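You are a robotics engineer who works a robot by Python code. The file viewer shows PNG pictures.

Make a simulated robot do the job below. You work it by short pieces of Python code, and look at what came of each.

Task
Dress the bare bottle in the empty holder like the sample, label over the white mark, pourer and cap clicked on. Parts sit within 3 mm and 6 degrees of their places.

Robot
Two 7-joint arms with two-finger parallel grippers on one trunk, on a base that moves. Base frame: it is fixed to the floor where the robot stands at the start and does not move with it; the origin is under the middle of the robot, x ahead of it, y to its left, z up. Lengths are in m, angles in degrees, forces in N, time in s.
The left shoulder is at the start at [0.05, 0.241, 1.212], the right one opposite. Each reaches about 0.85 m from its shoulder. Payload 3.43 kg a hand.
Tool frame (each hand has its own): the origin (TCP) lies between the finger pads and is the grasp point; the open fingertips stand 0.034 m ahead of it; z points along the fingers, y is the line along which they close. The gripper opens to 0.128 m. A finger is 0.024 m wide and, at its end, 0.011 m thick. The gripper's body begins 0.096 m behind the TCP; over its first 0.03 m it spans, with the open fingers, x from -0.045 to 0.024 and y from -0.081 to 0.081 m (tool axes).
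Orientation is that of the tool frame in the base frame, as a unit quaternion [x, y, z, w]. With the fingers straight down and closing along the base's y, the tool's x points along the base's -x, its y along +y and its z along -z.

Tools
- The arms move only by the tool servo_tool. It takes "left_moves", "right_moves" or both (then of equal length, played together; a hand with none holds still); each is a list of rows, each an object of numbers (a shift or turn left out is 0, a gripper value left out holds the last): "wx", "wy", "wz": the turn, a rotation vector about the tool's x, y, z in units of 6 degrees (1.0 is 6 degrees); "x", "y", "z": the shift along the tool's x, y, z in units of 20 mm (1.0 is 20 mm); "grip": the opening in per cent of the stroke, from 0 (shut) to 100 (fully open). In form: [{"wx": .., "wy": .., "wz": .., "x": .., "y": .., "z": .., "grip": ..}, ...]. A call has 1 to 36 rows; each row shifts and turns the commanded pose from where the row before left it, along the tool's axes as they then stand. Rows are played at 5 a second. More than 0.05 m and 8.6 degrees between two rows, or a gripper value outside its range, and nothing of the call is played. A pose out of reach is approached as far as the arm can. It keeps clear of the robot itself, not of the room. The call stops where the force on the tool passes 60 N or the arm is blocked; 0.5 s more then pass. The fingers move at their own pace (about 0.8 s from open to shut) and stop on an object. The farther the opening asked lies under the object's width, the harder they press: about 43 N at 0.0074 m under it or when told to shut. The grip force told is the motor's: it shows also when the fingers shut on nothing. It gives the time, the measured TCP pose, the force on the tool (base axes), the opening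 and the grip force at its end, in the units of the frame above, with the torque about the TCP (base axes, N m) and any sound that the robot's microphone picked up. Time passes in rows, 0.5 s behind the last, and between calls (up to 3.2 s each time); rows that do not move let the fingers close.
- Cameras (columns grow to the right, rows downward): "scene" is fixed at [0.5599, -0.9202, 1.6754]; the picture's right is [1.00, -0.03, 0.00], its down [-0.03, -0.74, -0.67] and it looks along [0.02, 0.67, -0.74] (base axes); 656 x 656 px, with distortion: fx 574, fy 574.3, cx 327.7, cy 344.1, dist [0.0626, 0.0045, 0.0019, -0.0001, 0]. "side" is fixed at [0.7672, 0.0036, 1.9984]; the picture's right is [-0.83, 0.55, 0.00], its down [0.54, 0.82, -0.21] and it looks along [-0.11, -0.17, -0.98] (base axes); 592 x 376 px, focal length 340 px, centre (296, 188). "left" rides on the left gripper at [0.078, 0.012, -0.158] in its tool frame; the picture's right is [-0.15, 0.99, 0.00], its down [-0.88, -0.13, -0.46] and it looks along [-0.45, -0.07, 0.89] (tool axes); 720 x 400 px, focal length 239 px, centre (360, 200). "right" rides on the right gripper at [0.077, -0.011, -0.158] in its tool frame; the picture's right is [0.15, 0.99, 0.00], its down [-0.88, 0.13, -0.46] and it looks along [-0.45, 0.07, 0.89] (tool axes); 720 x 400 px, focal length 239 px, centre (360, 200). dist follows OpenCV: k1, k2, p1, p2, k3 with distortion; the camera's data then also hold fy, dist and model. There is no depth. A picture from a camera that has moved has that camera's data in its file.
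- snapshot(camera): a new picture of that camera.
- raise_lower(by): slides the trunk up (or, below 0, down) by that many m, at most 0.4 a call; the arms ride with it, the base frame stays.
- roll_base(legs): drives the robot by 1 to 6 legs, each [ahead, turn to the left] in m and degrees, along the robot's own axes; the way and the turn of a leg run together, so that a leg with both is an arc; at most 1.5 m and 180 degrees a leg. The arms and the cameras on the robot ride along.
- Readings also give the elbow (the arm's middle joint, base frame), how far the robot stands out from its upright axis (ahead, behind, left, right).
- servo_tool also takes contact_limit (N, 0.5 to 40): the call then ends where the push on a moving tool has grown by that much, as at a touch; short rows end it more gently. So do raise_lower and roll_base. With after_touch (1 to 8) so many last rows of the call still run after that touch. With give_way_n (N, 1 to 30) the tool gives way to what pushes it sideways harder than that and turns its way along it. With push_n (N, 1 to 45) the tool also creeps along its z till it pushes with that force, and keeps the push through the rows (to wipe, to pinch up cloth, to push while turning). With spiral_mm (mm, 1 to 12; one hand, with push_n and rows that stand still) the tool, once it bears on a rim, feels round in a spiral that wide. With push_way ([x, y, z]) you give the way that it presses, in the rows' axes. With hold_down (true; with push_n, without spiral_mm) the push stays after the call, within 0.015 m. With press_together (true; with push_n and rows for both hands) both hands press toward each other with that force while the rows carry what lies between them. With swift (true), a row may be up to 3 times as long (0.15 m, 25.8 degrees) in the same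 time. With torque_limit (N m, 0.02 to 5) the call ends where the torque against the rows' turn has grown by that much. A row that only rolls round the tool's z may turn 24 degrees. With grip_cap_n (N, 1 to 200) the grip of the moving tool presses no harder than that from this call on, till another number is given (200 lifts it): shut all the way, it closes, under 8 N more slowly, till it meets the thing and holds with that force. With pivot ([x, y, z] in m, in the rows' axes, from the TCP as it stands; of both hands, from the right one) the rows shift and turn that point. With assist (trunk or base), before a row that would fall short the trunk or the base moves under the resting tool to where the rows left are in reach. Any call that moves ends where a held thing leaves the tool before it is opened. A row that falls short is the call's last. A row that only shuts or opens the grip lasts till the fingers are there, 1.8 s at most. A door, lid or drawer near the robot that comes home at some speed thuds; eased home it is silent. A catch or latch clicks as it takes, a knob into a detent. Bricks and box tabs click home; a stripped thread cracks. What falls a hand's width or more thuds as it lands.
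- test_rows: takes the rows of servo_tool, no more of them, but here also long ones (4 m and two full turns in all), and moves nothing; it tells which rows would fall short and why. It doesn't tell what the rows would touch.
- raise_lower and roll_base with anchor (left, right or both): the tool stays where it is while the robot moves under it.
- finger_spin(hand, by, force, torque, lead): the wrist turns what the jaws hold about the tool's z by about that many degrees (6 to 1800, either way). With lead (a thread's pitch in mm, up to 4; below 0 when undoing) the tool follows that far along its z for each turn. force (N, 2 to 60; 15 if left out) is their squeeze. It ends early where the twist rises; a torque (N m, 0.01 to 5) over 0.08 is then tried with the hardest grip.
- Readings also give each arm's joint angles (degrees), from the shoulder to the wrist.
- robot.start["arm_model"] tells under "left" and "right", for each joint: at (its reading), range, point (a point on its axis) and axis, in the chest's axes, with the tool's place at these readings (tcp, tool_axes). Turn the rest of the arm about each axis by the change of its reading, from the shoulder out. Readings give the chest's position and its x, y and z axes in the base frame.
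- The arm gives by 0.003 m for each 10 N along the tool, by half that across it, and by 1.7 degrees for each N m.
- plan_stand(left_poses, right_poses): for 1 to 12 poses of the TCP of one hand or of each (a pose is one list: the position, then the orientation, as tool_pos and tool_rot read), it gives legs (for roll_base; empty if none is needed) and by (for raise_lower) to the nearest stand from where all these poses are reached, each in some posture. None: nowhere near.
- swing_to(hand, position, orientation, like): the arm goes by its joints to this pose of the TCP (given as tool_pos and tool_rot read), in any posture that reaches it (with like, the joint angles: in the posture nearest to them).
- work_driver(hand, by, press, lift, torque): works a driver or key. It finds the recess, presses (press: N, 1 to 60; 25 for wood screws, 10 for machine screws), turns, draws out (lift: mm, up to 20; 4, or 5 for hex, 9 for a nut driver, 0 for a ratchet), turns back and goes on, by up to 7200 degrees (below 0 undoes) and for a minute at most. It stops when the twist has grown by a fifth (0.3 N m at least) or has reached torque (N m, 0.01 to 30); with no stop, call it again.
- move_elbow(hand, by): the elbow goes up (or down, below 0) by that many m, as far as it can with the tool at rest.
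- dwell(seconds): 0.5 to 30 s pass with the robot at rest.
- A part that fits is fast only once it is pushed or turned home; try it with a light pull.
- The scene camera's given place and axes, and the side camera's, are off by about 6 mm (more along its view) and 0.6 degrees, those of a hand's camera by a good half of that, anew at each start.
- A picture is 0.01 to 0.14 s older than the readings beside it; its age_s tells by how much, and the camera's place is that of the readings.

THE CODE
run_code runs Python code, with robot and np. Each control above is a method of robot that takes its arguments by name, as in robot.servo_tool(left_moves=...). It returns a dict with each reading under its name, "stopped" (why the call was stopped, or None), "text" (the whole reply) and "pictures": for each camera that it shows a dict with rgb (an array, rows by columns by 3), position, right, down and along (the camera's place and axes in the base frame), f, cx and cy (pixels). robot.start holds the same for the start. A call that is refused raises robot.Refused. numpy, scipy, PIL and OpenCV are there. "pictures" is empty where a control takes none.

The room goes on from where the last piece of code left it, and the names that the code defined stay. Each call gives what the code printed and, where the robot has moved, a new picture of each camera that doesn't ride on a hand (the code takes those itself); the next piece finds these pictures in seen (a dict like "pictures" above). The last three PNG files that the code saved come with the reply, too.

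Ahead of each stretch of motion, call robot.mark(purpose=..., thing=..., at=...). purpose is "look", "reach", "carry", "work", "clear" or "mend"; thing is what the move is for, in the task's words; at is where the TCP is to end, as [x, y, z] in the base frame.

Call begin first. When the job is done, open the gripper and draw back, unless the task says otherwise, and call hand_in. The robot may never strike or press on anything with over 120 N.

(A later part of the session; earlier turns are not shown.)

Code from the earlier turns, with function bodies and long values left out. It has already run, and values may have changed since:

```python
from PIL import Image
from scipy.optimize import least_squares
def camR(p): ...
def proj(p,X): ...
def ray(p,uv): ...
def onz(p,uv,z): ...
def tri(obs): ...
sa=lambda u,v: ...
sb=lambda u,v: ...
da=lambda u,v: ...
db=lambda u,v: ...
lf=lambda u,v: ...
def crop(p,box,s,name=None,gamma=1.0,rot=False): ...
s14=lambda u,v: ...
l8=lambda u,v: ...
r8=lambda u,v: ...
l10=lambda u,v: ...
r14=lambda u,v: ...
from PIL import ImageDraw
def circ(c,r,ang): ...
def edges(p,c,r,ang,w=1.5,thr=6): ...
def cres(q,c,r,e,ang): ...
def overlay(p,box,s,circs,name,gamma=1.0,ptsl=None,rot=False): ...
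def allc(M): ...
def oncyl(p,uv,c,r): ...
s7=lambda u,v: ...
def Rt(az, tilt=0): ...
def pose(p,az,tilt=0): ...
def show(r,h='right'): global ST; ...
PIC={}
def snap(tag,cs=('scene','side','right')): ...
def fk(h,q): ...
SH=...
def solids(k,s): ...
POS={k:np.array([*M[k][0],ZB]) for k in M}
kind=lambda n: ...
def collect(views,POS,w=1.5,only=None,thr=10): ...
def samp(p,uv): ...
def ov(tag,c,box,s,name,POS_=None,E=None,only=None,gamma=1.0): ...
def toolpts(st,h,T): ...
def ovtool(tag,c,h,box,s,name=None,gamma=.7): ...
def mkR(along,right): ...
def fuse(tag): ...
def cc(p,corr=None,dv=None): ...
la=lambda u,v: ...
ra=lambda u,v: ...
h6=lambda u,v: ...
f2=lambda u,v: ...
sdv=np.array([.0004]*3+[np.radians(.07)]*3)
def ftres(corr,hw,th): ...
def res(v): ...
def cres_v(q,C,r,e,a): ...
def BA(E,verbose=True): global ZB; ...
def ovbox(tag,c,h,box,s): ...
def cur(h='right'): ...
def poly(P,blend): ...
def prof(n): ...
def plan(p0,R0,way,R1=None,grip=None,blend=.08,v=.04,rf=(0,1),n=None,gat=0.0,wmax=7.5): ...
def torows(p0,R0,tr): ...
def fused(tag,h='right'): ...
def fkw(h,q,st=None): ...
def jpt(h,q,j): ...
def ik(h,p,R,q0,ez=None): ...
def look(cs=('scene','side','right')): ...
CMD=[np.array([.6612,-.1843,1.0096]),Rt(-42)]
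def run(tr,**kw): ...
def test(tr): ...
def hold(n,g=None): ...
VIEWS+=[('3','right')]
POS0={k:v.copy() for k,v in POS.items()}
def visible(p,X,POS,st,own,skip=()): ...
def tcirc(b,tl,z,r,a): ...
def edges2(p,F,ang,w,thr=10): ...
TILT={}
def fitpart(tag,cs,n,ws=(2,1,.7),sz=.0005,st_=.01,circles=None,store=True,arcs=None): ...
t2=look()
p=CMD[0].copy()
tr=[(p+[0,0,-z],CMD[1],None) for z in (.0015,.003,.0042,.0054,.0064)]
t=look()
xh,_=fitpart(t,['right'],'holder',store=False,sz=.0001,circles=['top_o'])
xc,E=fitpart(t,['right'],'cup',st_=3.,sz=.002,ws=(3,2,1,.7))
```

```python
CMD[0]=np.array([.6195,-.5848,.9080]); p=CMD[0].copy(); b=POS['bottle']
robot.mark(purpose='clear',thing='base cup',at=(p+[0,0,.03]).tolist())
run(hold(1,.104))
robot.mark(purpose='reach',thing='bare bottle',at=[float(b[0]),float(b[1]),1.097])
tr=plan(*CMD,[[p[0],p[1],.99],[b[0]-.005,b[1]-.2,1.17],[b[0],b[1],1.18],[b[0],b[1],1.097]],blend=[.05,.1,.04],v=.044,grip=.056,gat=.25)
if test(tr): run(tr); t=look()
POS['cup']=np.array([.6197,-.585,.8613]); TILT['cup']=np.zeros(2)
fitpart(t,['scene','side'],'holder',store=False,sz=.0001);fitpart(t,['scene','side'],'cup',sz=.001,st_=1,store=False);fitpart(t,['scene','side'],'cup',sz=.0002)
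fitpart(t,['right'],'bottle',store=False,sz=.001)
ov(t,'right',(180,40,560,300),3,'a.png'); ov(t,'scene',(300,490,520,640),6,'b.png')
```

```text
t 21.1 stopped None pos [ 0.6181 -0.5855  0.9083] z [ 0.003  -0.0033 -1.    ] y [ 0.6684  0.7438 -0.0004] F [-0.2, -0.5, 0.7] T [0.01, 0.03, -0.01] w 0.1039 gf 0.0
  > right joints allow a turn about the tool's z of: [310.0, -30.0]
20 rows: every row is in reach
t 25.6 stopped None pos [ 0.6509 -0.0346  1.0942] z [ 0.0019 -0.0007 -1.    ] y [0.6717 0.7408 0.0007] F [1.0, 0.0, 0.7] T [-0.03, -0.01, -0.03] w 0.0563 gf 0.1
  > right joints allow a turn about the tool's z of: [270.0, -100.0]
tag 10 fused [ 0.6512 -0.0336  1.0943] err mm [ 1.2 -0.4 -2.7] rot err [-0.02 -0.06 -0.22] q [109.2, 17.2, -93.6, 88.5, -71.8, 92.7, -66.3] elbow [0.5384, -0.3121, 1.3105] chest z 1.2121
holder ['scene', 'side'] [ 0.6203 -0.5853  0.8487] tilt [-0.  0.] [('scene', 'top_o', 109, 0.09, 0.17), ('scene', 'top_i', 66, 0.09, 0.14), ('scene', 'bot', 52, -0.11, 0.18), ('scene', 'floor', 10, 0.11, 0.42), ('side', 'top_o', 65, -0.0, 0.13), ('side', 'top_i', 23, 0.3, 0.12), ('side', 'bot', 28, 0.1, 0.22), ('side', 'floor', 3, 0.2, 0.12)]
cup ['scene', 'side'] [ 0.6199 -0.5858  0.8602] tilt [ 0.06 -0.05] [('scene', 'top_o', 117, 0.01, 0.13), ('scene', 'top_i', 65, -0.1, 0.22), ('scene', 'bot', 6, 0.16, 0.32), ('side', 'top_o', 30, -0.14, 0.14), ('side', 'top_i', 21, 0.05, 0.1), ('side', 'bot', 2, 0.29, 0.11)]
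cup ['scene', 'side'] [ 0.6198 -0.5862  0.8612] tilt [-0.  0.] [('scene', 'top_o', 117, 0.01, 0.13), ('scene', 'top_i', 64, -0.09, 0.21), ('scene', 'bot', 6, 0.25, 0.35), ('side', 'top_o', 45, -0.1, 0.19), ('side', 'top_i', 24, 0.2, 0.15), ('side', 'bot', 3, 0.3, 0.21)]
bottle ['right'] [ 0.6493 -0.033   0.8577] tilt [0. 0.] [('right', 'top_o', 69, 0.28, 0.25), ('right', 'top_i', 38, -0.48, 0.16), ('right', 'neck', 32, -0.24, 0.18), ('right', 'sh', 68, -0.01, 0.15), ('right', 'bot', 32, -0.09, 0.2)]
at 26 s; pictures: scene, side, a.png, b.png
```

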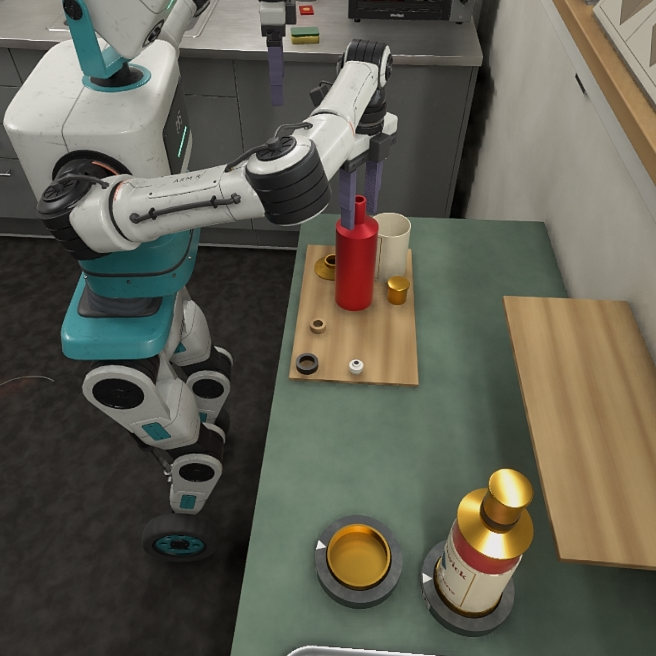

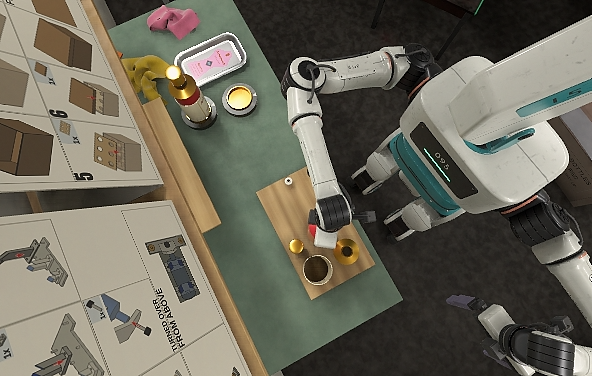

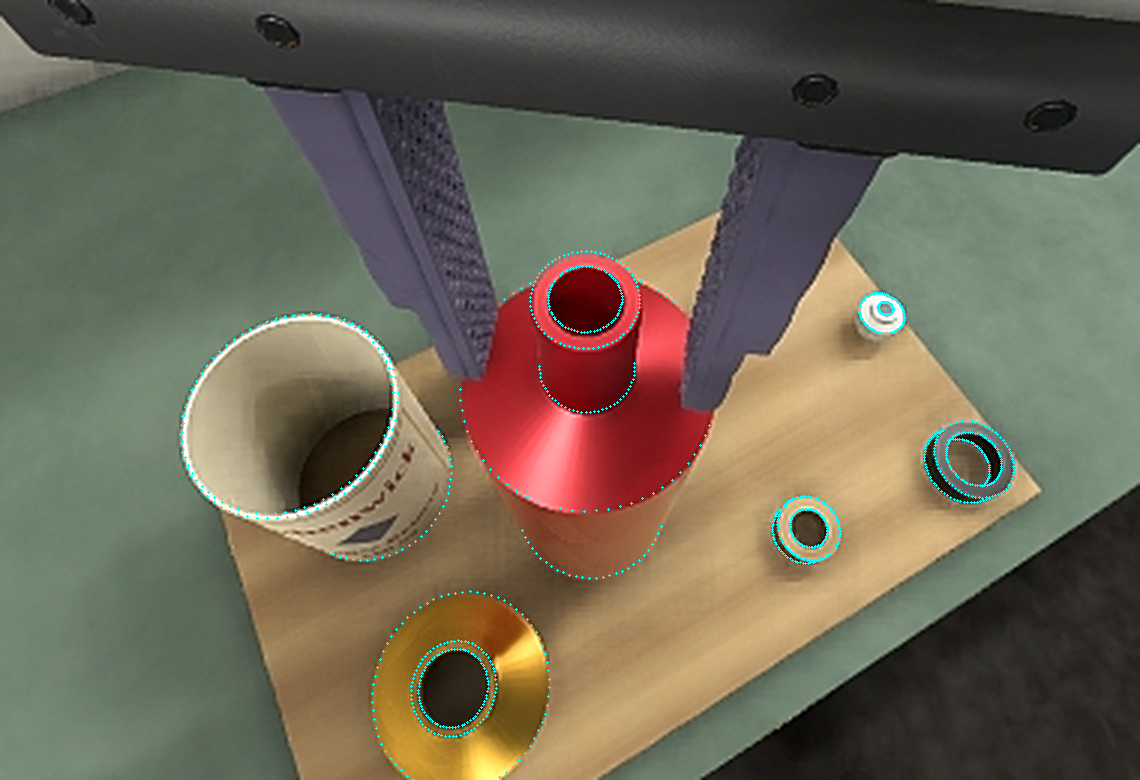

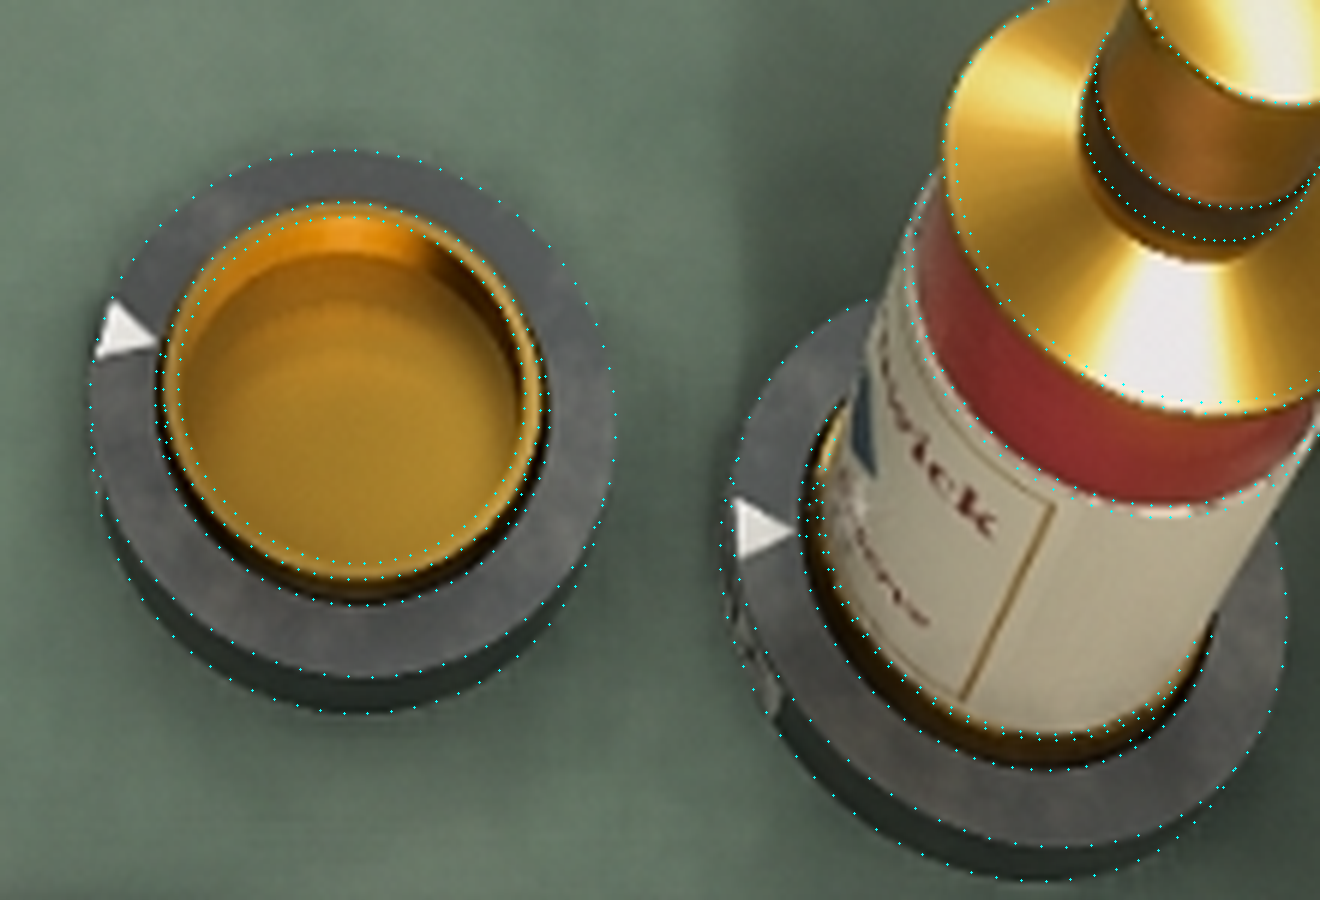

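```python
Ex=collect([('10','right')],POS,1.2,only=['bottle','sleeve','shoulder','tan','black','pourer'])
P5=dict(POS); P5['cup']=np.array([.6209,-.5893,.8832])
Ex+=collect([('5','right')],P5,1.0,only=['holder','s_holder','s_cup'])
Ex=[e for e in Ex if e[3]!='floor']
cupnow=POS['cup'].copy(); POS['cup']=POS0['cup'].copy()
E0=collect(VIEWS,POS,.8)+Ex; BA(E0); POS0={k:v.copy() for k,v in POS.items()}; POS['cup']=cupnow
fitpart('10',['scene','side'],'cup',sz=.001)
b=POS['bottle']; cu=POS['cup']
CMD[0]=np.array([.651,-.0337,1.0952])
run(hold(1,0.0),grip_cap_n=40)
robot.mark(purpose='carry',thing='bare bottle',at=[float(cu[0]),float(cu[1]),1.101])
p=CMD[0].copy(); off=np.array([.001,-.001])
tr=plan(*CMD,[[p[0],p[1],1.148],[cu[0]+off[0],cu[1]+off[1],1.148],[cu[0]+off[0],cu[1]+off[1],1.127]],blend=[.045,.02],v=.04)
if test(tr): run(tr); t=look()
POS['bottle']=fused(t)[0]+[-.001,.001,-.2368]
ov(t,'right',(240,60,480,240),5,'a.png'); ov(t,'scene',(300,450,460,630),6,'b.png')
```

```text
scene [ 2.2804 -3.8256 -4.6551] [-0.424  -0.1181  0.1532]
side [ 0.948  -1.8852  0.1715] [-0.126   0.0295 -0.1626]
left [ 1.604  -0.6515 -2.0407] [-0.2077  0.0906  0.0366]
right [-3.1548 -0.8084 -4.143 ] [-0.2422  0.4132 -0.191 ]
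0 left [ 0.4 -0.  -0.7  0.1 -0.4  0. ]
0 right [-0.2  0.2 -0.1  0.4  0.5 -1.1]
1 left [ 0.6 -0.1 -0.5 -1.   0.5 -0.3]
1 right [ 0.4 -1.1  0.  -1.2 -0.   0.5]
10 right [ 0.7  1.   0.2  0.1  0.5 -0.1]
2 left [ 0.3 -0.3  0.2  0.3 -0.8  0.3]
2 right [-1.6 -1.2 -0.9 -0.3 -0.   0.2]
3 right [-0.6 -0.1 -1.2 -0.1  0.4  0. ]
5 right [-0.   0.2  0.2  0.1  0.   0. ]
bottle [ 0.6499 -0.0332  0.8577]
cup [ 0.6639 -0.1484  0.8577]
cap [ 0.7402 -0.0353  0.8577]
sleeve [0.7271 0.0594 0.8577]
shoulder [0.6115 0.0684 0.8577]
black [ 0.5503 -0.216   0.8577]
tan [ 0.5731 -0.1175  0.8577]
pourer [ 0.641  -0.2325  0.8577]
holder [ 0.6203 -0.5852  0.8487]
s_holder [ 0.7674 -0.6232  0.8487]
s_cup [ 0.7674 -0.6232  0.8615]
s_bottle [ 0.7674 -0.6232  0.8646]
s_sleeve [ 0.7674 -0.6232  0.8823]
s_shoulder [ 0.7674 -0.6232  1.0488]
s_black [ 0.7674 -0.6232  1.0744]
s_cap [ 0.7674 -0.6232  1.0863]
bottle {'top_o': [241.7, 13.2], 'top_i': [241.8, 9.2], 'neck': [197.1, 14.4], 'sh': [184.6, 39.9], 'bot': [2.8, 39.9]}
cup {'top_o': [21.4, 44.1], 'top_i': [21.2, 40.6], 'bot': [0.5, 43.6]}
cap {'top_o': [43.4, 22.1], 'bot': [-0.0, 19.9]}
sleeve {'top_o': [119.7, 42.6], 'top_i': [121.7, 41.2], 'bot': [-0.0, 42.6]}
shoulder {'top_o': [22.4, 19.4], 'top_i': [23.3, 16.0], 'bot': [1.9, 42.6]}
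black {'top_o': [13.3, 21.0], 'top_i': [13.3, 14.7], 'bot': [-0.0, 20.9], 'bot_i': [0.0, 14.6]}
tan {'top_o': [13.5, 16.0], 'top_i': [13.5, 9.6], 'bot': [-0.0, 15.6]}
pourer {'top_i': [25.7, 4.2], 'fl': [19.6, 12.9]}
holder {'top_o': [23.4, 62.0], 'top_i': [23.4, 46.7], 'bot': [-0.0, 61.9], 'floor': [12.3, 44.6]}
cup ['scene', 'side'] [ 0.6198 -0.5856  0.8603] tilt [ 0. -0.] [('scene', 'top_o', 117, 0.01, 0.12), ('scene', 'top_i', 65, -0.08, 0.22), ('scene', 'bot', 7, 0.13, 0.38), ('side', 'top_o', 30, -0.15, 0.13), ('side', 'top_i', 21, 0.05, 0.1), ('side', 'bot', 2, 0.3, 0.11)]
t 26.1 stopped None pos [ 0.651  -0.035   1.0941] z [ 0.0019 -0.0007 -1.    ] y [0.6651 0.7468 0.0007] F [0.2, -1.3, 0.0] T [-0.03, -0.05, -0.03] w 0.0266 gf 42.2
  > right joints allow a turn about the tool's z of: [270.0, -100.0]
19 rows: every row is in reach
t 30.7 stopped None pos [ 0.6206 -0.5875  1.1269] z [ 0.  0. -1.] y [0.6703 0.7421 0.    ] F [-0.3, -0.2, -5.3] T [-0.02, 0.02, 0.0] w 0.0267 gf 42.7
  > right joints allow a turn about the tool's z of: [310.0, -20.0]
tag 11 fused [ 0.6206 -0.5871  1.1267] err mm [-0.2 -0.5 -0.3] rot err [ 0.04  0.02 -0.1 ] q [114.9, 74.7, -93.5, 68.0, -91.7, 111.4, -144.8] elbow [0.3451, -0.5333, 1.2514] chest z 1.2123
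at 31 s; pictures: scene, side, a.png, b.png
```

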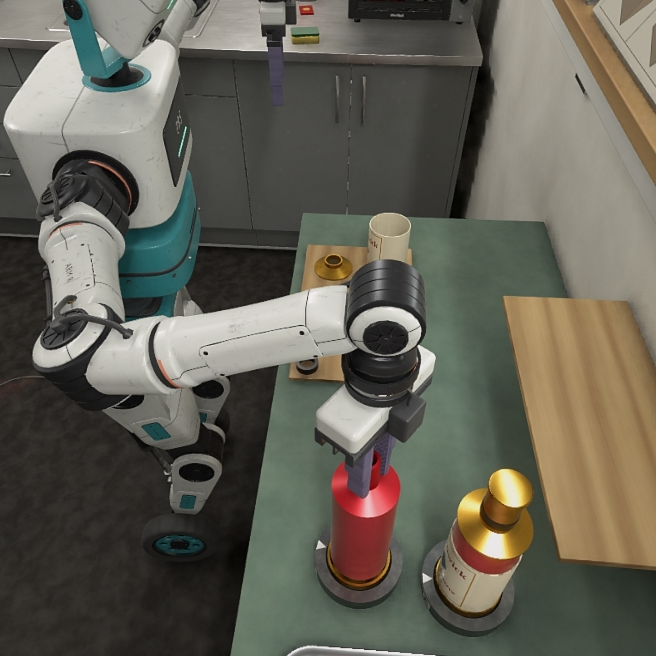

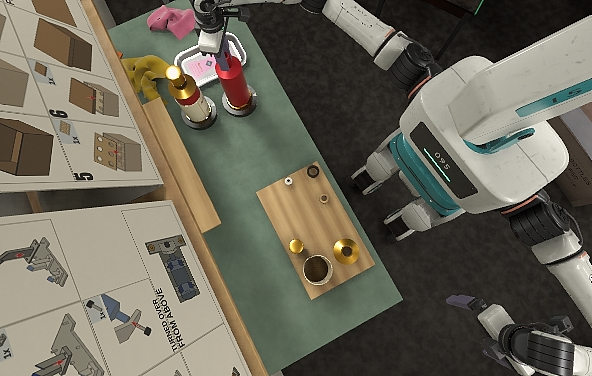

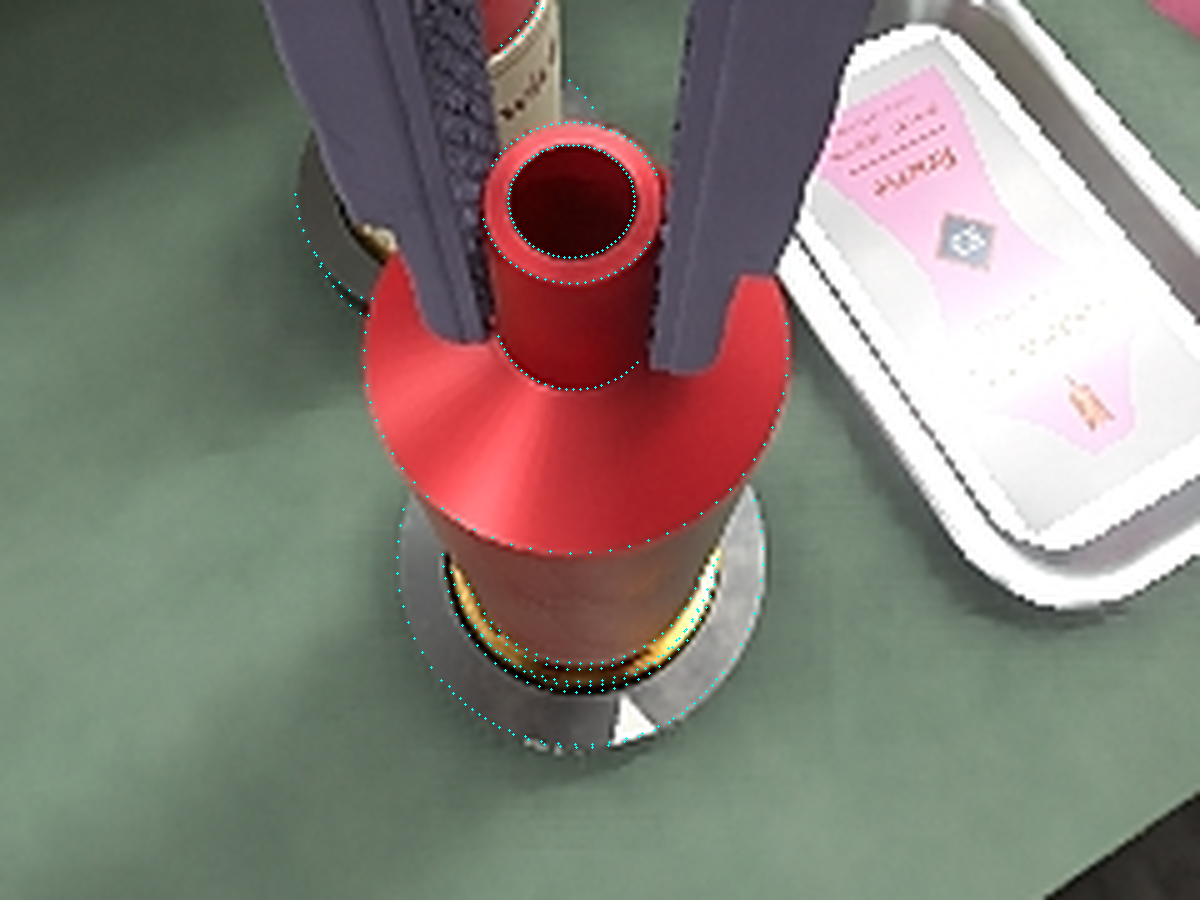

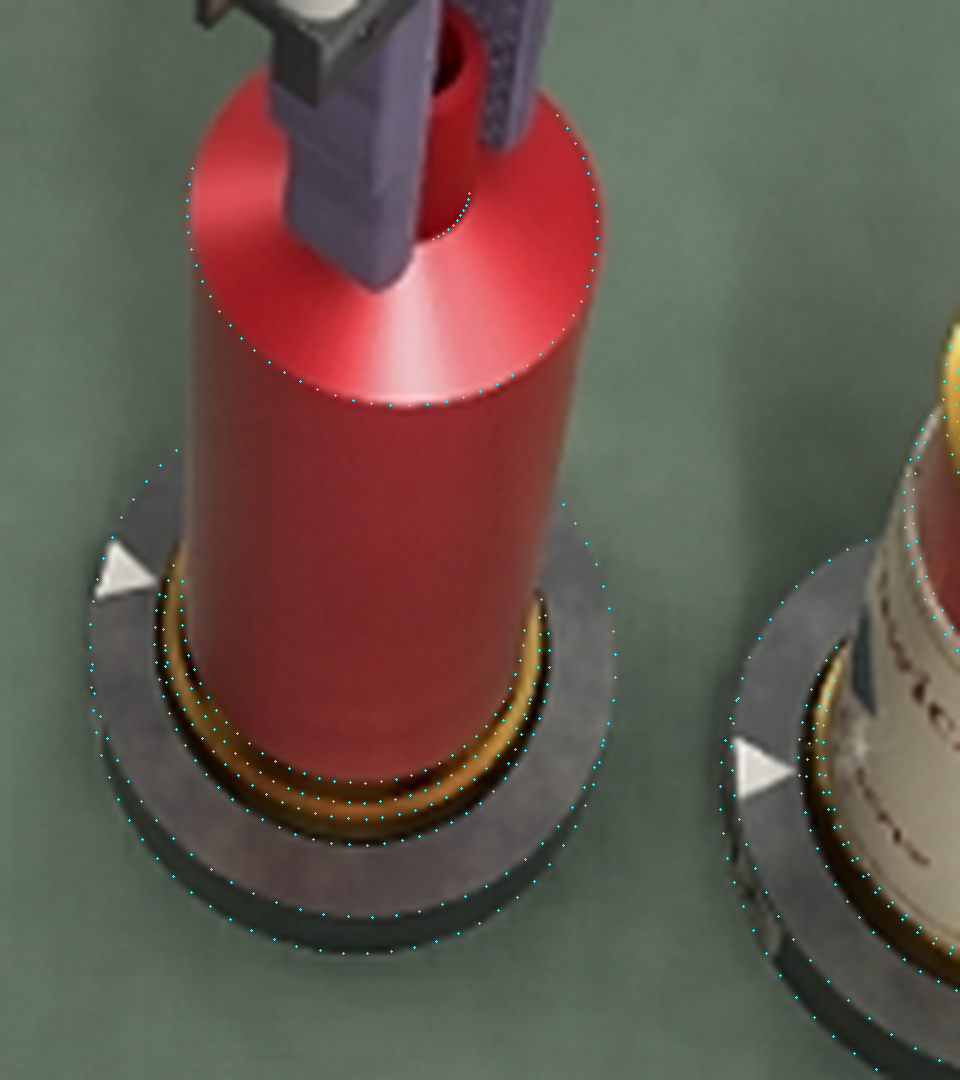

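```python
def locate(tag,only,c='right',skipc=('floor',)):
    p=PIC[tag][c]
    for w in (1.2,.7):
        E=[e for e in collect([(tag,c)],POS,w,only=only) if e[3] not in skipc]
        e=np.concatenate([x[4] for x in E]); a=np.concatenate([x[5] for x in E]); cnt=[len(x[5]) for x in E]
        sv=np.array([SH[kind(x[2])][x[3]] for x in E]); C=np.array([POS[x[2]] for x in E]); C[:,2]+=sv[:,0]
        def f(dv):
            d=cres_v(cc(p,None,dv),np.repeat(C,cnt,0),np.repeat(sv[:,1],cnt),e,a)/.3
            return np.r_[.5*np.sign(d)*np.sqrt(np.log1p(d*d)),dv/sdv]
        p['dv']=least_squares(f,p['dv'],x_scale=.001).x
    q0,q1=cc(p,None,0),cc(p); tp,_=fused(tag); tp2=q1['position']+camR(q1).T@camR(q0)@(tp-q0['position'])
    print('dv',(p['dv']/sdv).round(1),'tcp by sight',tp2); return tp2
locate(t,['holder','s_holder','cup'])
for cs in (['right'],['scene'],['right','scene','side']):
    x,E=fitpart(t,cs,'bottle',store=False,st_=1,sz=.0005,ws=(1,.7)); print('   diff',(POS['cup']-x[:3])*1000)
```

```text
dv [ 0.6  0.8  0.4  1.1 -0.7 -0.2] tcp by sight [ 0.6213 -0.5871  1.1268]
bottle ['right'] [ 0.62   -0.5853  0.8903] tilt [ 0.18 -0.01] [('right', 'top_o', 57, 0.04, 0.21), ('right', 'top_i', 51, -0.27, 0.12), ('right', 'neck', 21, 0.03, 0.1), ('right', 'sh', 67, -0.06, 0.2), ('right', 'bot', 36, -0.09, 0.21)]
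   diff [ -0.1766  -0.343  -30.0023]
bottle ['scene'] [ 0.6203 -0.5859  0.89  ] tilt [0.05 0.01] [('scene', 'neck', 8, -0.0, 0.12), ('scene', 'sh', 75, -0.1, 0.11), ('scene', 'bot', 49, -0.0, 0.17)]
   diff [ -0.4332   0.3217 -29.6473]
bottle ['right', 'scene', 'side'] [ 0.6201 -0.5857  0.8899] tilt [0.09 0.01] [('right', 'top_o', 57, 0.02, 0.22), ('right', 'top_i', 50, -0.29, 0.14), ('right', 'neck', 21, -0.02, 0.1), ('right', 'sh', 64, -0.21, 0.18), ('right', 'bot', 33, -0.16, 0.17), ('scene', 'neck', 7, -0.09, 0.12), ('scene', 'sh', 75, -0.09, 0.16), ('scene', 'bot', 52, -0.08, 0.2), ('side', 'top_o', 5, 0.2, 0.06), ('side', 'top_i', 4, 0.19, 0.15), ('side', 'neck', 4, 0.25, 0.15), ('side', 'sh', 35, 0.1, 0.2), ('side', 'bot', 17, -0.11, 0.21)]
   diff [ -0.2778   0.1296 -29.5513]
at 31 s; pictures: none, as the robot has not moved
```

```python
p=CMD[0]+[-.0003,.0001,0]
tr=[(p+[0,0,-z],CMD[1],None) for z in (.003,.007,.011,.015,.019,.023,.026,.028,.030)]
run(tr,contact_limit=7); t=look()
POS['bottle']=fused(t)[0]+[-.001,.001,-.2368]
locate(t,['holder','s_holder'])
x,E=fitpart(t,['right','scene','side'],'bottle',st_=1,sz=.001,ws=(1.5,1,.7))
ov(t,'scene',(300,450,460,630),5,'b.png')
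```

```text
t 33.4 stopped stopped in row 9 (right hand): the force on the tool changed by as much as was asked; the commanded pose now lies on the row's line, as far along as the tool got pos [ 0.6209 -0.5876  1.1   ] z [ 0.  0. -1.] y [0.6703 0.7421 0.    ] F [-0.2, -0.1, -5.0] T [-0.01, -0.06, 0.02] w 0.0267 gf 43.0
  > right joints allow a turn about the tool's z of: [310.0, -20.0]
  > stopped in row 9 (right hand): the force on the tool changed by as much as was asked; the commanded pose now lies on the row's line, as far along as the tool got
tag 12 fused [ 0.6204 -0.5865  1.1003] err mm [-0.5  1.1  0.3] rot err [ 0.03  0.02 -0.17] q [111.8, 76.8, -94.0, 71.0, -91.0, 107.9, -143.7] elbow [0.3369, -0.5361, 1.2458] chest z 1.2123
dv [ 0.3  0.3  0.2  0.4 -0.4  0. ] tcp by sight [ 0.6207 -0.5865  1.1003]
bottle ['right', 'scene', 'side'] [ 0.6192 -0.5845  0.8636] tilt [0.25 0.03] [('right', 'top_o', 56, 0.07, 0.19), ('right', 'top_i', 51, -0.29, 0.11), ('right', 'neck', 23, -0.0, 0.12), ('right', 'sh', 65, -0.1, 0.2), ('scene', 'sh', 73, -0.09, 0.15), ('scene', 'bot', 2, -0.07, 0.05), ('side', 'top_o', 6, 0.01, 0.24), ('side', 'top_i', 4, 0.1, 0.09), ('side', 'neck', 4, 0.25, 0.18), ('side', 'sh', 34, 0.1, 0.19)]
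at 33 s; pictures: scene, side, b.png
```

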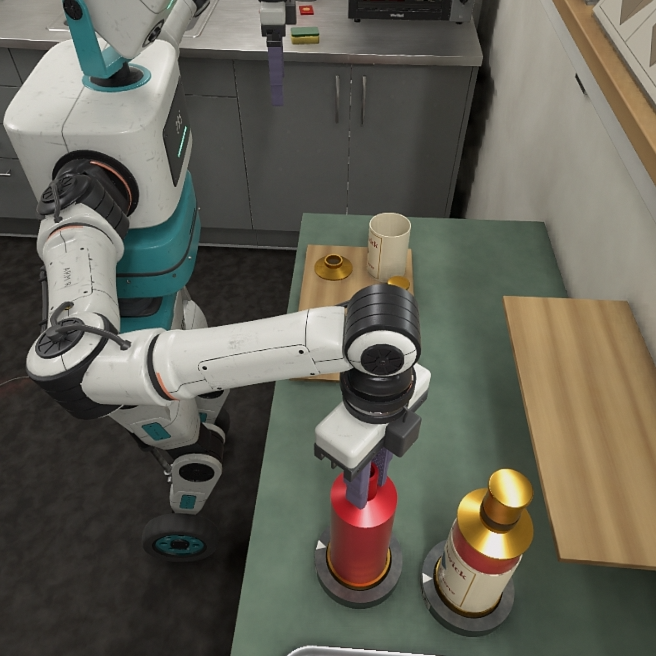

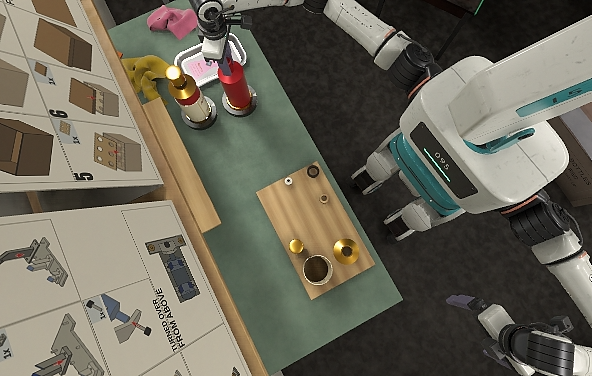

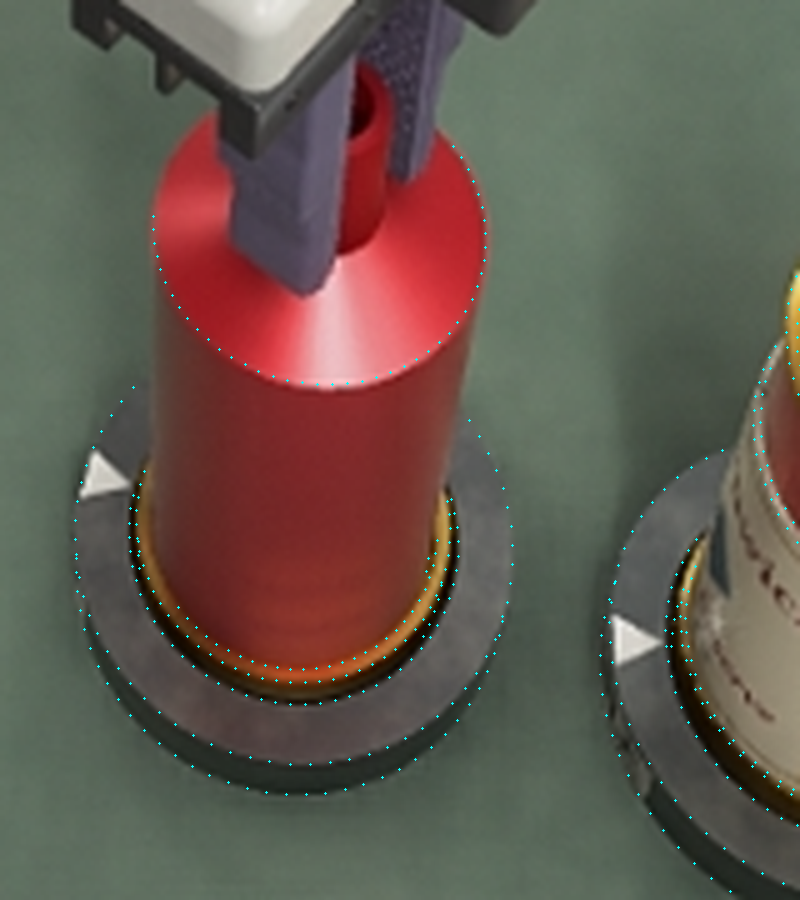

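```python
def unwrap(tag,c,b,r=.0425,a0=90,a1=270,s=5,zs=3000,marks=()):
    p=PIC[tag][c]; A,Z=np.meshgrid(np.radians(np.arange(a0,a1,1/s)),np.arange(.125,-.005,-1/zs))
    X=np.stack([b[0]+r*np.cos(A),b[1]+r*np.sin(A),b[2]+Z],-1); q=cc(p)
    im=samp(p,proj(q,X.reshape(-1,3))).reshape(*A.shape,3)
    fac=((q['position']-X)[...,0]*np.cos(A)+(q['position']-X)[...,1]*np.sin(A))>0
    arr=np.clip(im*fac[...,None],0,255).astype(np.uint8); im=Image.fromarray(arr); d=ImageDraw.Draw(im)
    for a in range(a0,a1,10): d.line([((a-a0)*s,0),((a-a0)*s,8)],fill=(0,255,255)); d.text(((a-a0)*s+2,6),str(a),fill=(0,255,255))
    for a in marks: d.line([((a-a0)*s,0),((a-a0)*s,im.height)],fill=(255,0,255))
    return np.array(im)
s0=POS0['sleeve']
Image.fromarray(np.vstack([np.hstack([unwrap('1','left',s0),unwrap('10','right',s0)]),np.hstack([unwrap('12','scene',s0),unwrap('0','scene',POS['s_sleeve'])]),np.hstack([unwrap('1','left',POS['s_sleeve']),unwrap('0','side',POS['s_sleeve'])])])).save('a.png')
CMD[0]=np.array([.6207,-.5868,1.1002]); p=CMD[0].copy(); B=POS['bottle']
for azp,tl in [(-25,45),(-25,35),(-30,40),(-15,35)]:
    Rp=Rt(azp,tl); Rh=Rt(azp-9,tl); g=np.array([s0[0],s0[1],.955]); zt=Rp.apply([0,0,1])
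    W=[(p+[0,0,.06],CMD[1]),(np.array([.62,-.2,1.12]),Rp),(g-.1*zt,Rp),(g,Rp),(g+[0,0,.08],Rp),(np.array([.64,-.35,1.22]),Rh),(np.array([B[0],B[1],1.23]),Rh),(np.array([B[0],B[1],1.1]),Rh),(np.array([B[0],B[1],.979]),Rh),(np.array([B[0],B[1],.979])-.09*Rh.apply([0,0,1]),Rh)]
    print(azp,tl,end=' '); test([(a,b,None) for a,b in W])
```

```text
-25 45 10 rows: every row is in reach
-25 35 10 rows: every row is in reach
-30 40 10 rows: right hand would fall short: row 3 (row 3: the arm would meet the robot's body; short by 0.012 m and 0.0 degrees; another posture of the arm reaches the last pose; with assist the robot looks for a place from which the rows are in reach)
-15 35 10 rows: every row is in reach
at 33 s; pictures: scene, side, a.png
```

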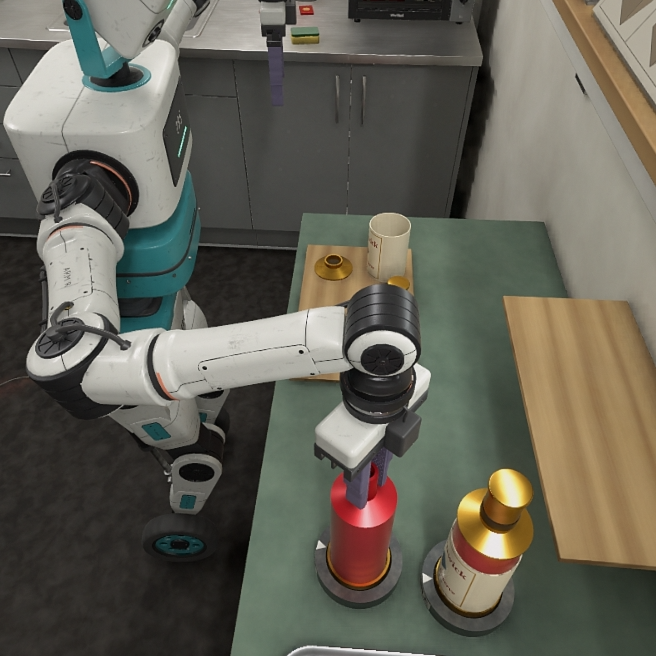

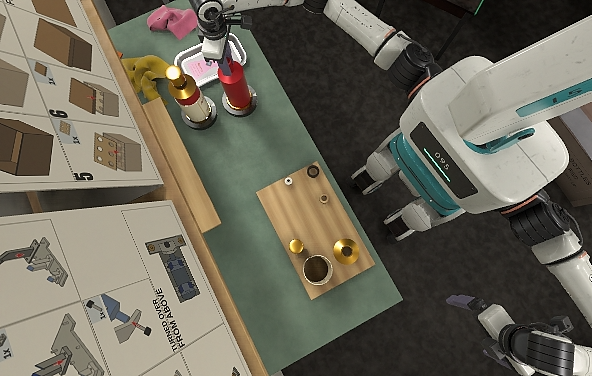

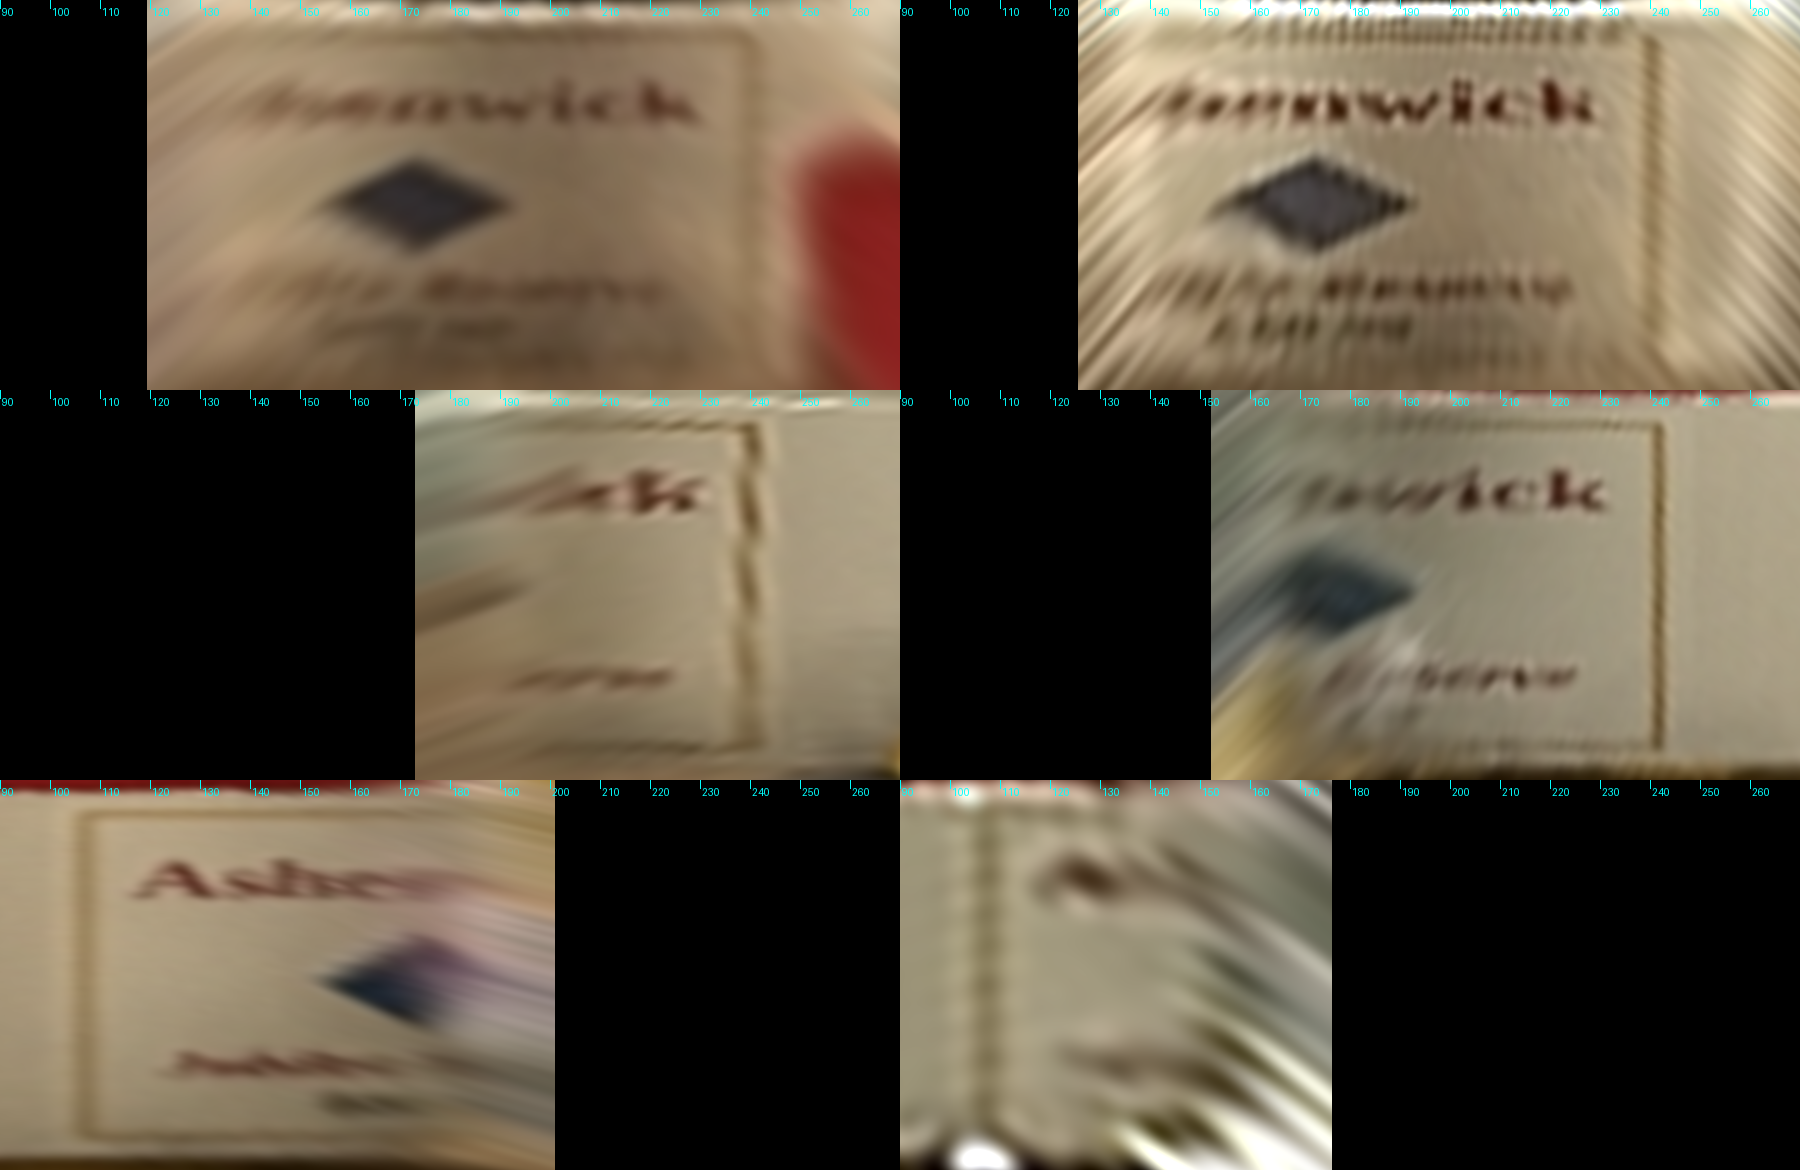

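```python
AZP,TL=-22,40
Rp=Rt(AZP,TL); Rh=Rt(AZP-10.8,TL); zt=Rp.apply([0,0,1]); zh=Rh.apply([0,0,1])
g=np.array([s0[0],s0[1],s0[2]+.12-.024])-.010*zt
gh=np.array([B[0],B[1],.882+.096])-.010*zh
W=[(p+[0,0,.06],CMD[1]),(np.array([.65,-.25,1.12]),Rt(-32,20)),(g-.1*zt,Rp),(g,Rp),(g+[0,0,.08],Rp),(np.array([.64,-.35,1.22]),Rh),(gh+[0,0,.25],Rh),(gh+[0,0,.12],Rh),(gh,Rh),(gh-.1*zh,Rh),(np.array([.57,-.3,1.05]),Rt(-25,20)),(np.array([.611,.068,.97]),Rt(-20)),(np.array([.611,.068,.9]),Rt(-20))]
ok=test([(a,b,None) for a,b in W])
tr=plan(*CMD,[p+[0,0,.07],g-.135*zt,g-.03*zt],Rp,blend=[.03,.06],v=.044,grip=.116,gat=.15,rf=(.1,.85))
ok&=test(tr)
if ok:
    robot.mark(purpose='clear',thing='bare bottle',at=(p+[0,0,.06]).tolist())
    run(hold(1,.056))
    robot.mark(purpose='reach',thing='label sleeve',at=g.tolist())
    run(tr); t=look(('scene','side','right','left'))
    fitpart(t,['scene','side'],'bottle',st_=1,sz=.001,ws=(1.5,1,.7),store=False); fitpart(t,['scene','side'],'bottle',sz=.001,ws=(1.5,1,.7)); fitpart(t,['scene','side'],'cup',sz=.0002,ws=(1,.7),circles=['top_o'])
    locate(t,['sleeve','cap','shoulder'])
    ov(t,'right',(100,0,620,300),3,'a.png'); ov(t,'scene',(300,450,460,630),5,'b.png')
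```

```text
13 rows: every row is in reach
22 rows: every row is in reach
t 34.6 stopped None pos [ 0.6209 -0.5874  1.101 ] z [ 0.  0. -1.] y [0.6703 0.7421 0.    ] F [0.5, -0.5, 0.2] T [-0.01, -0.03, 0.0] w 0.0558 gf 0.0
  > right joints allow a turn about the tool's z of: [310.0, -20.0]
t 39.5 stopped None pos [0.7003 0.0695 0.982 ] z [ 0.5962 -0.2412 -0.7657] y [ 0.3726  0.928  -0.0022] F [-0.1, 0.4, 0.0] T [0.01, -0.02, 0.01] w 0.1163 gf 0.1
  > right joints allow a turn about the tool's z of: [260.0, -110.0]
tag 13 fused [0.7003 0.0696 0.9822] err mm [-3.   0.6 -2.2] rot err [-0.14  0.02  0.09] q [102.2, -12.3, -111.2, 83.7, -110.9, 87.3, -59.0] elbow [0.5433, -0.1529, 1.2692] chest z 1.2126
bottle ['scene', 'side'] [ 0.619  -0.5851  0.8638] tilt [0.06 0.05] [('scene', 'top_o', 44, 0.1, 0.16), ('scene', 'top_i', 31, -0.2, 0.09), ('scene', 'neck', 27, 0.1, 0.17), ('scene', 'sh', 106, -0.1, 0.15), ('scene', 'bot', 2, -0.11, 0.1), ('side', 'top_o', 11, 0.09, 0.16), ('side', 'top_i', 16, 0.2, 0.09), ('side', 'neck', 10, 0.1, 0.11), ('side', 'sh', 42, -0.0, 0.19)]
bottle ['scene', 'side'] [ 0.6192 -0.5853  0.8637] tilt [0. 0.] [('scene', 'top_o', 44, 0.1, 0.17), ('scene', 'top_i', 31, -0.2, 0.08), ('scene', 'neck', 27, 0.09, 0.17), ('scene', 'sh', 106, -0.09, 0.15), ('scene', 'bot', 1, -0.09, 0.0), ('side', 'top_o', 11, 0.0, 0.17), ('side', 'top_i', 16, 0.2, 0.08), ('side', 'neck', 10, 0.1, 0.1), ('side', 'sh', 42, 0.0, 0.18)]
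cup ['scene', 'side'] [ 0.6198 -0.5856  0.8603] tilt [-0.  0.] [('scene', 'top_o', 67, -0.01, 0.14), ('side', 'top_o', 19, 0.0, 0.19)]
dv [ 0.2 -0.8 -1.6 -0.3  0.1  0.3] tcp by sight [0.6996 0.0698 0.9821]
at 39 s; pictures: scene, side, a.png, b.png
```

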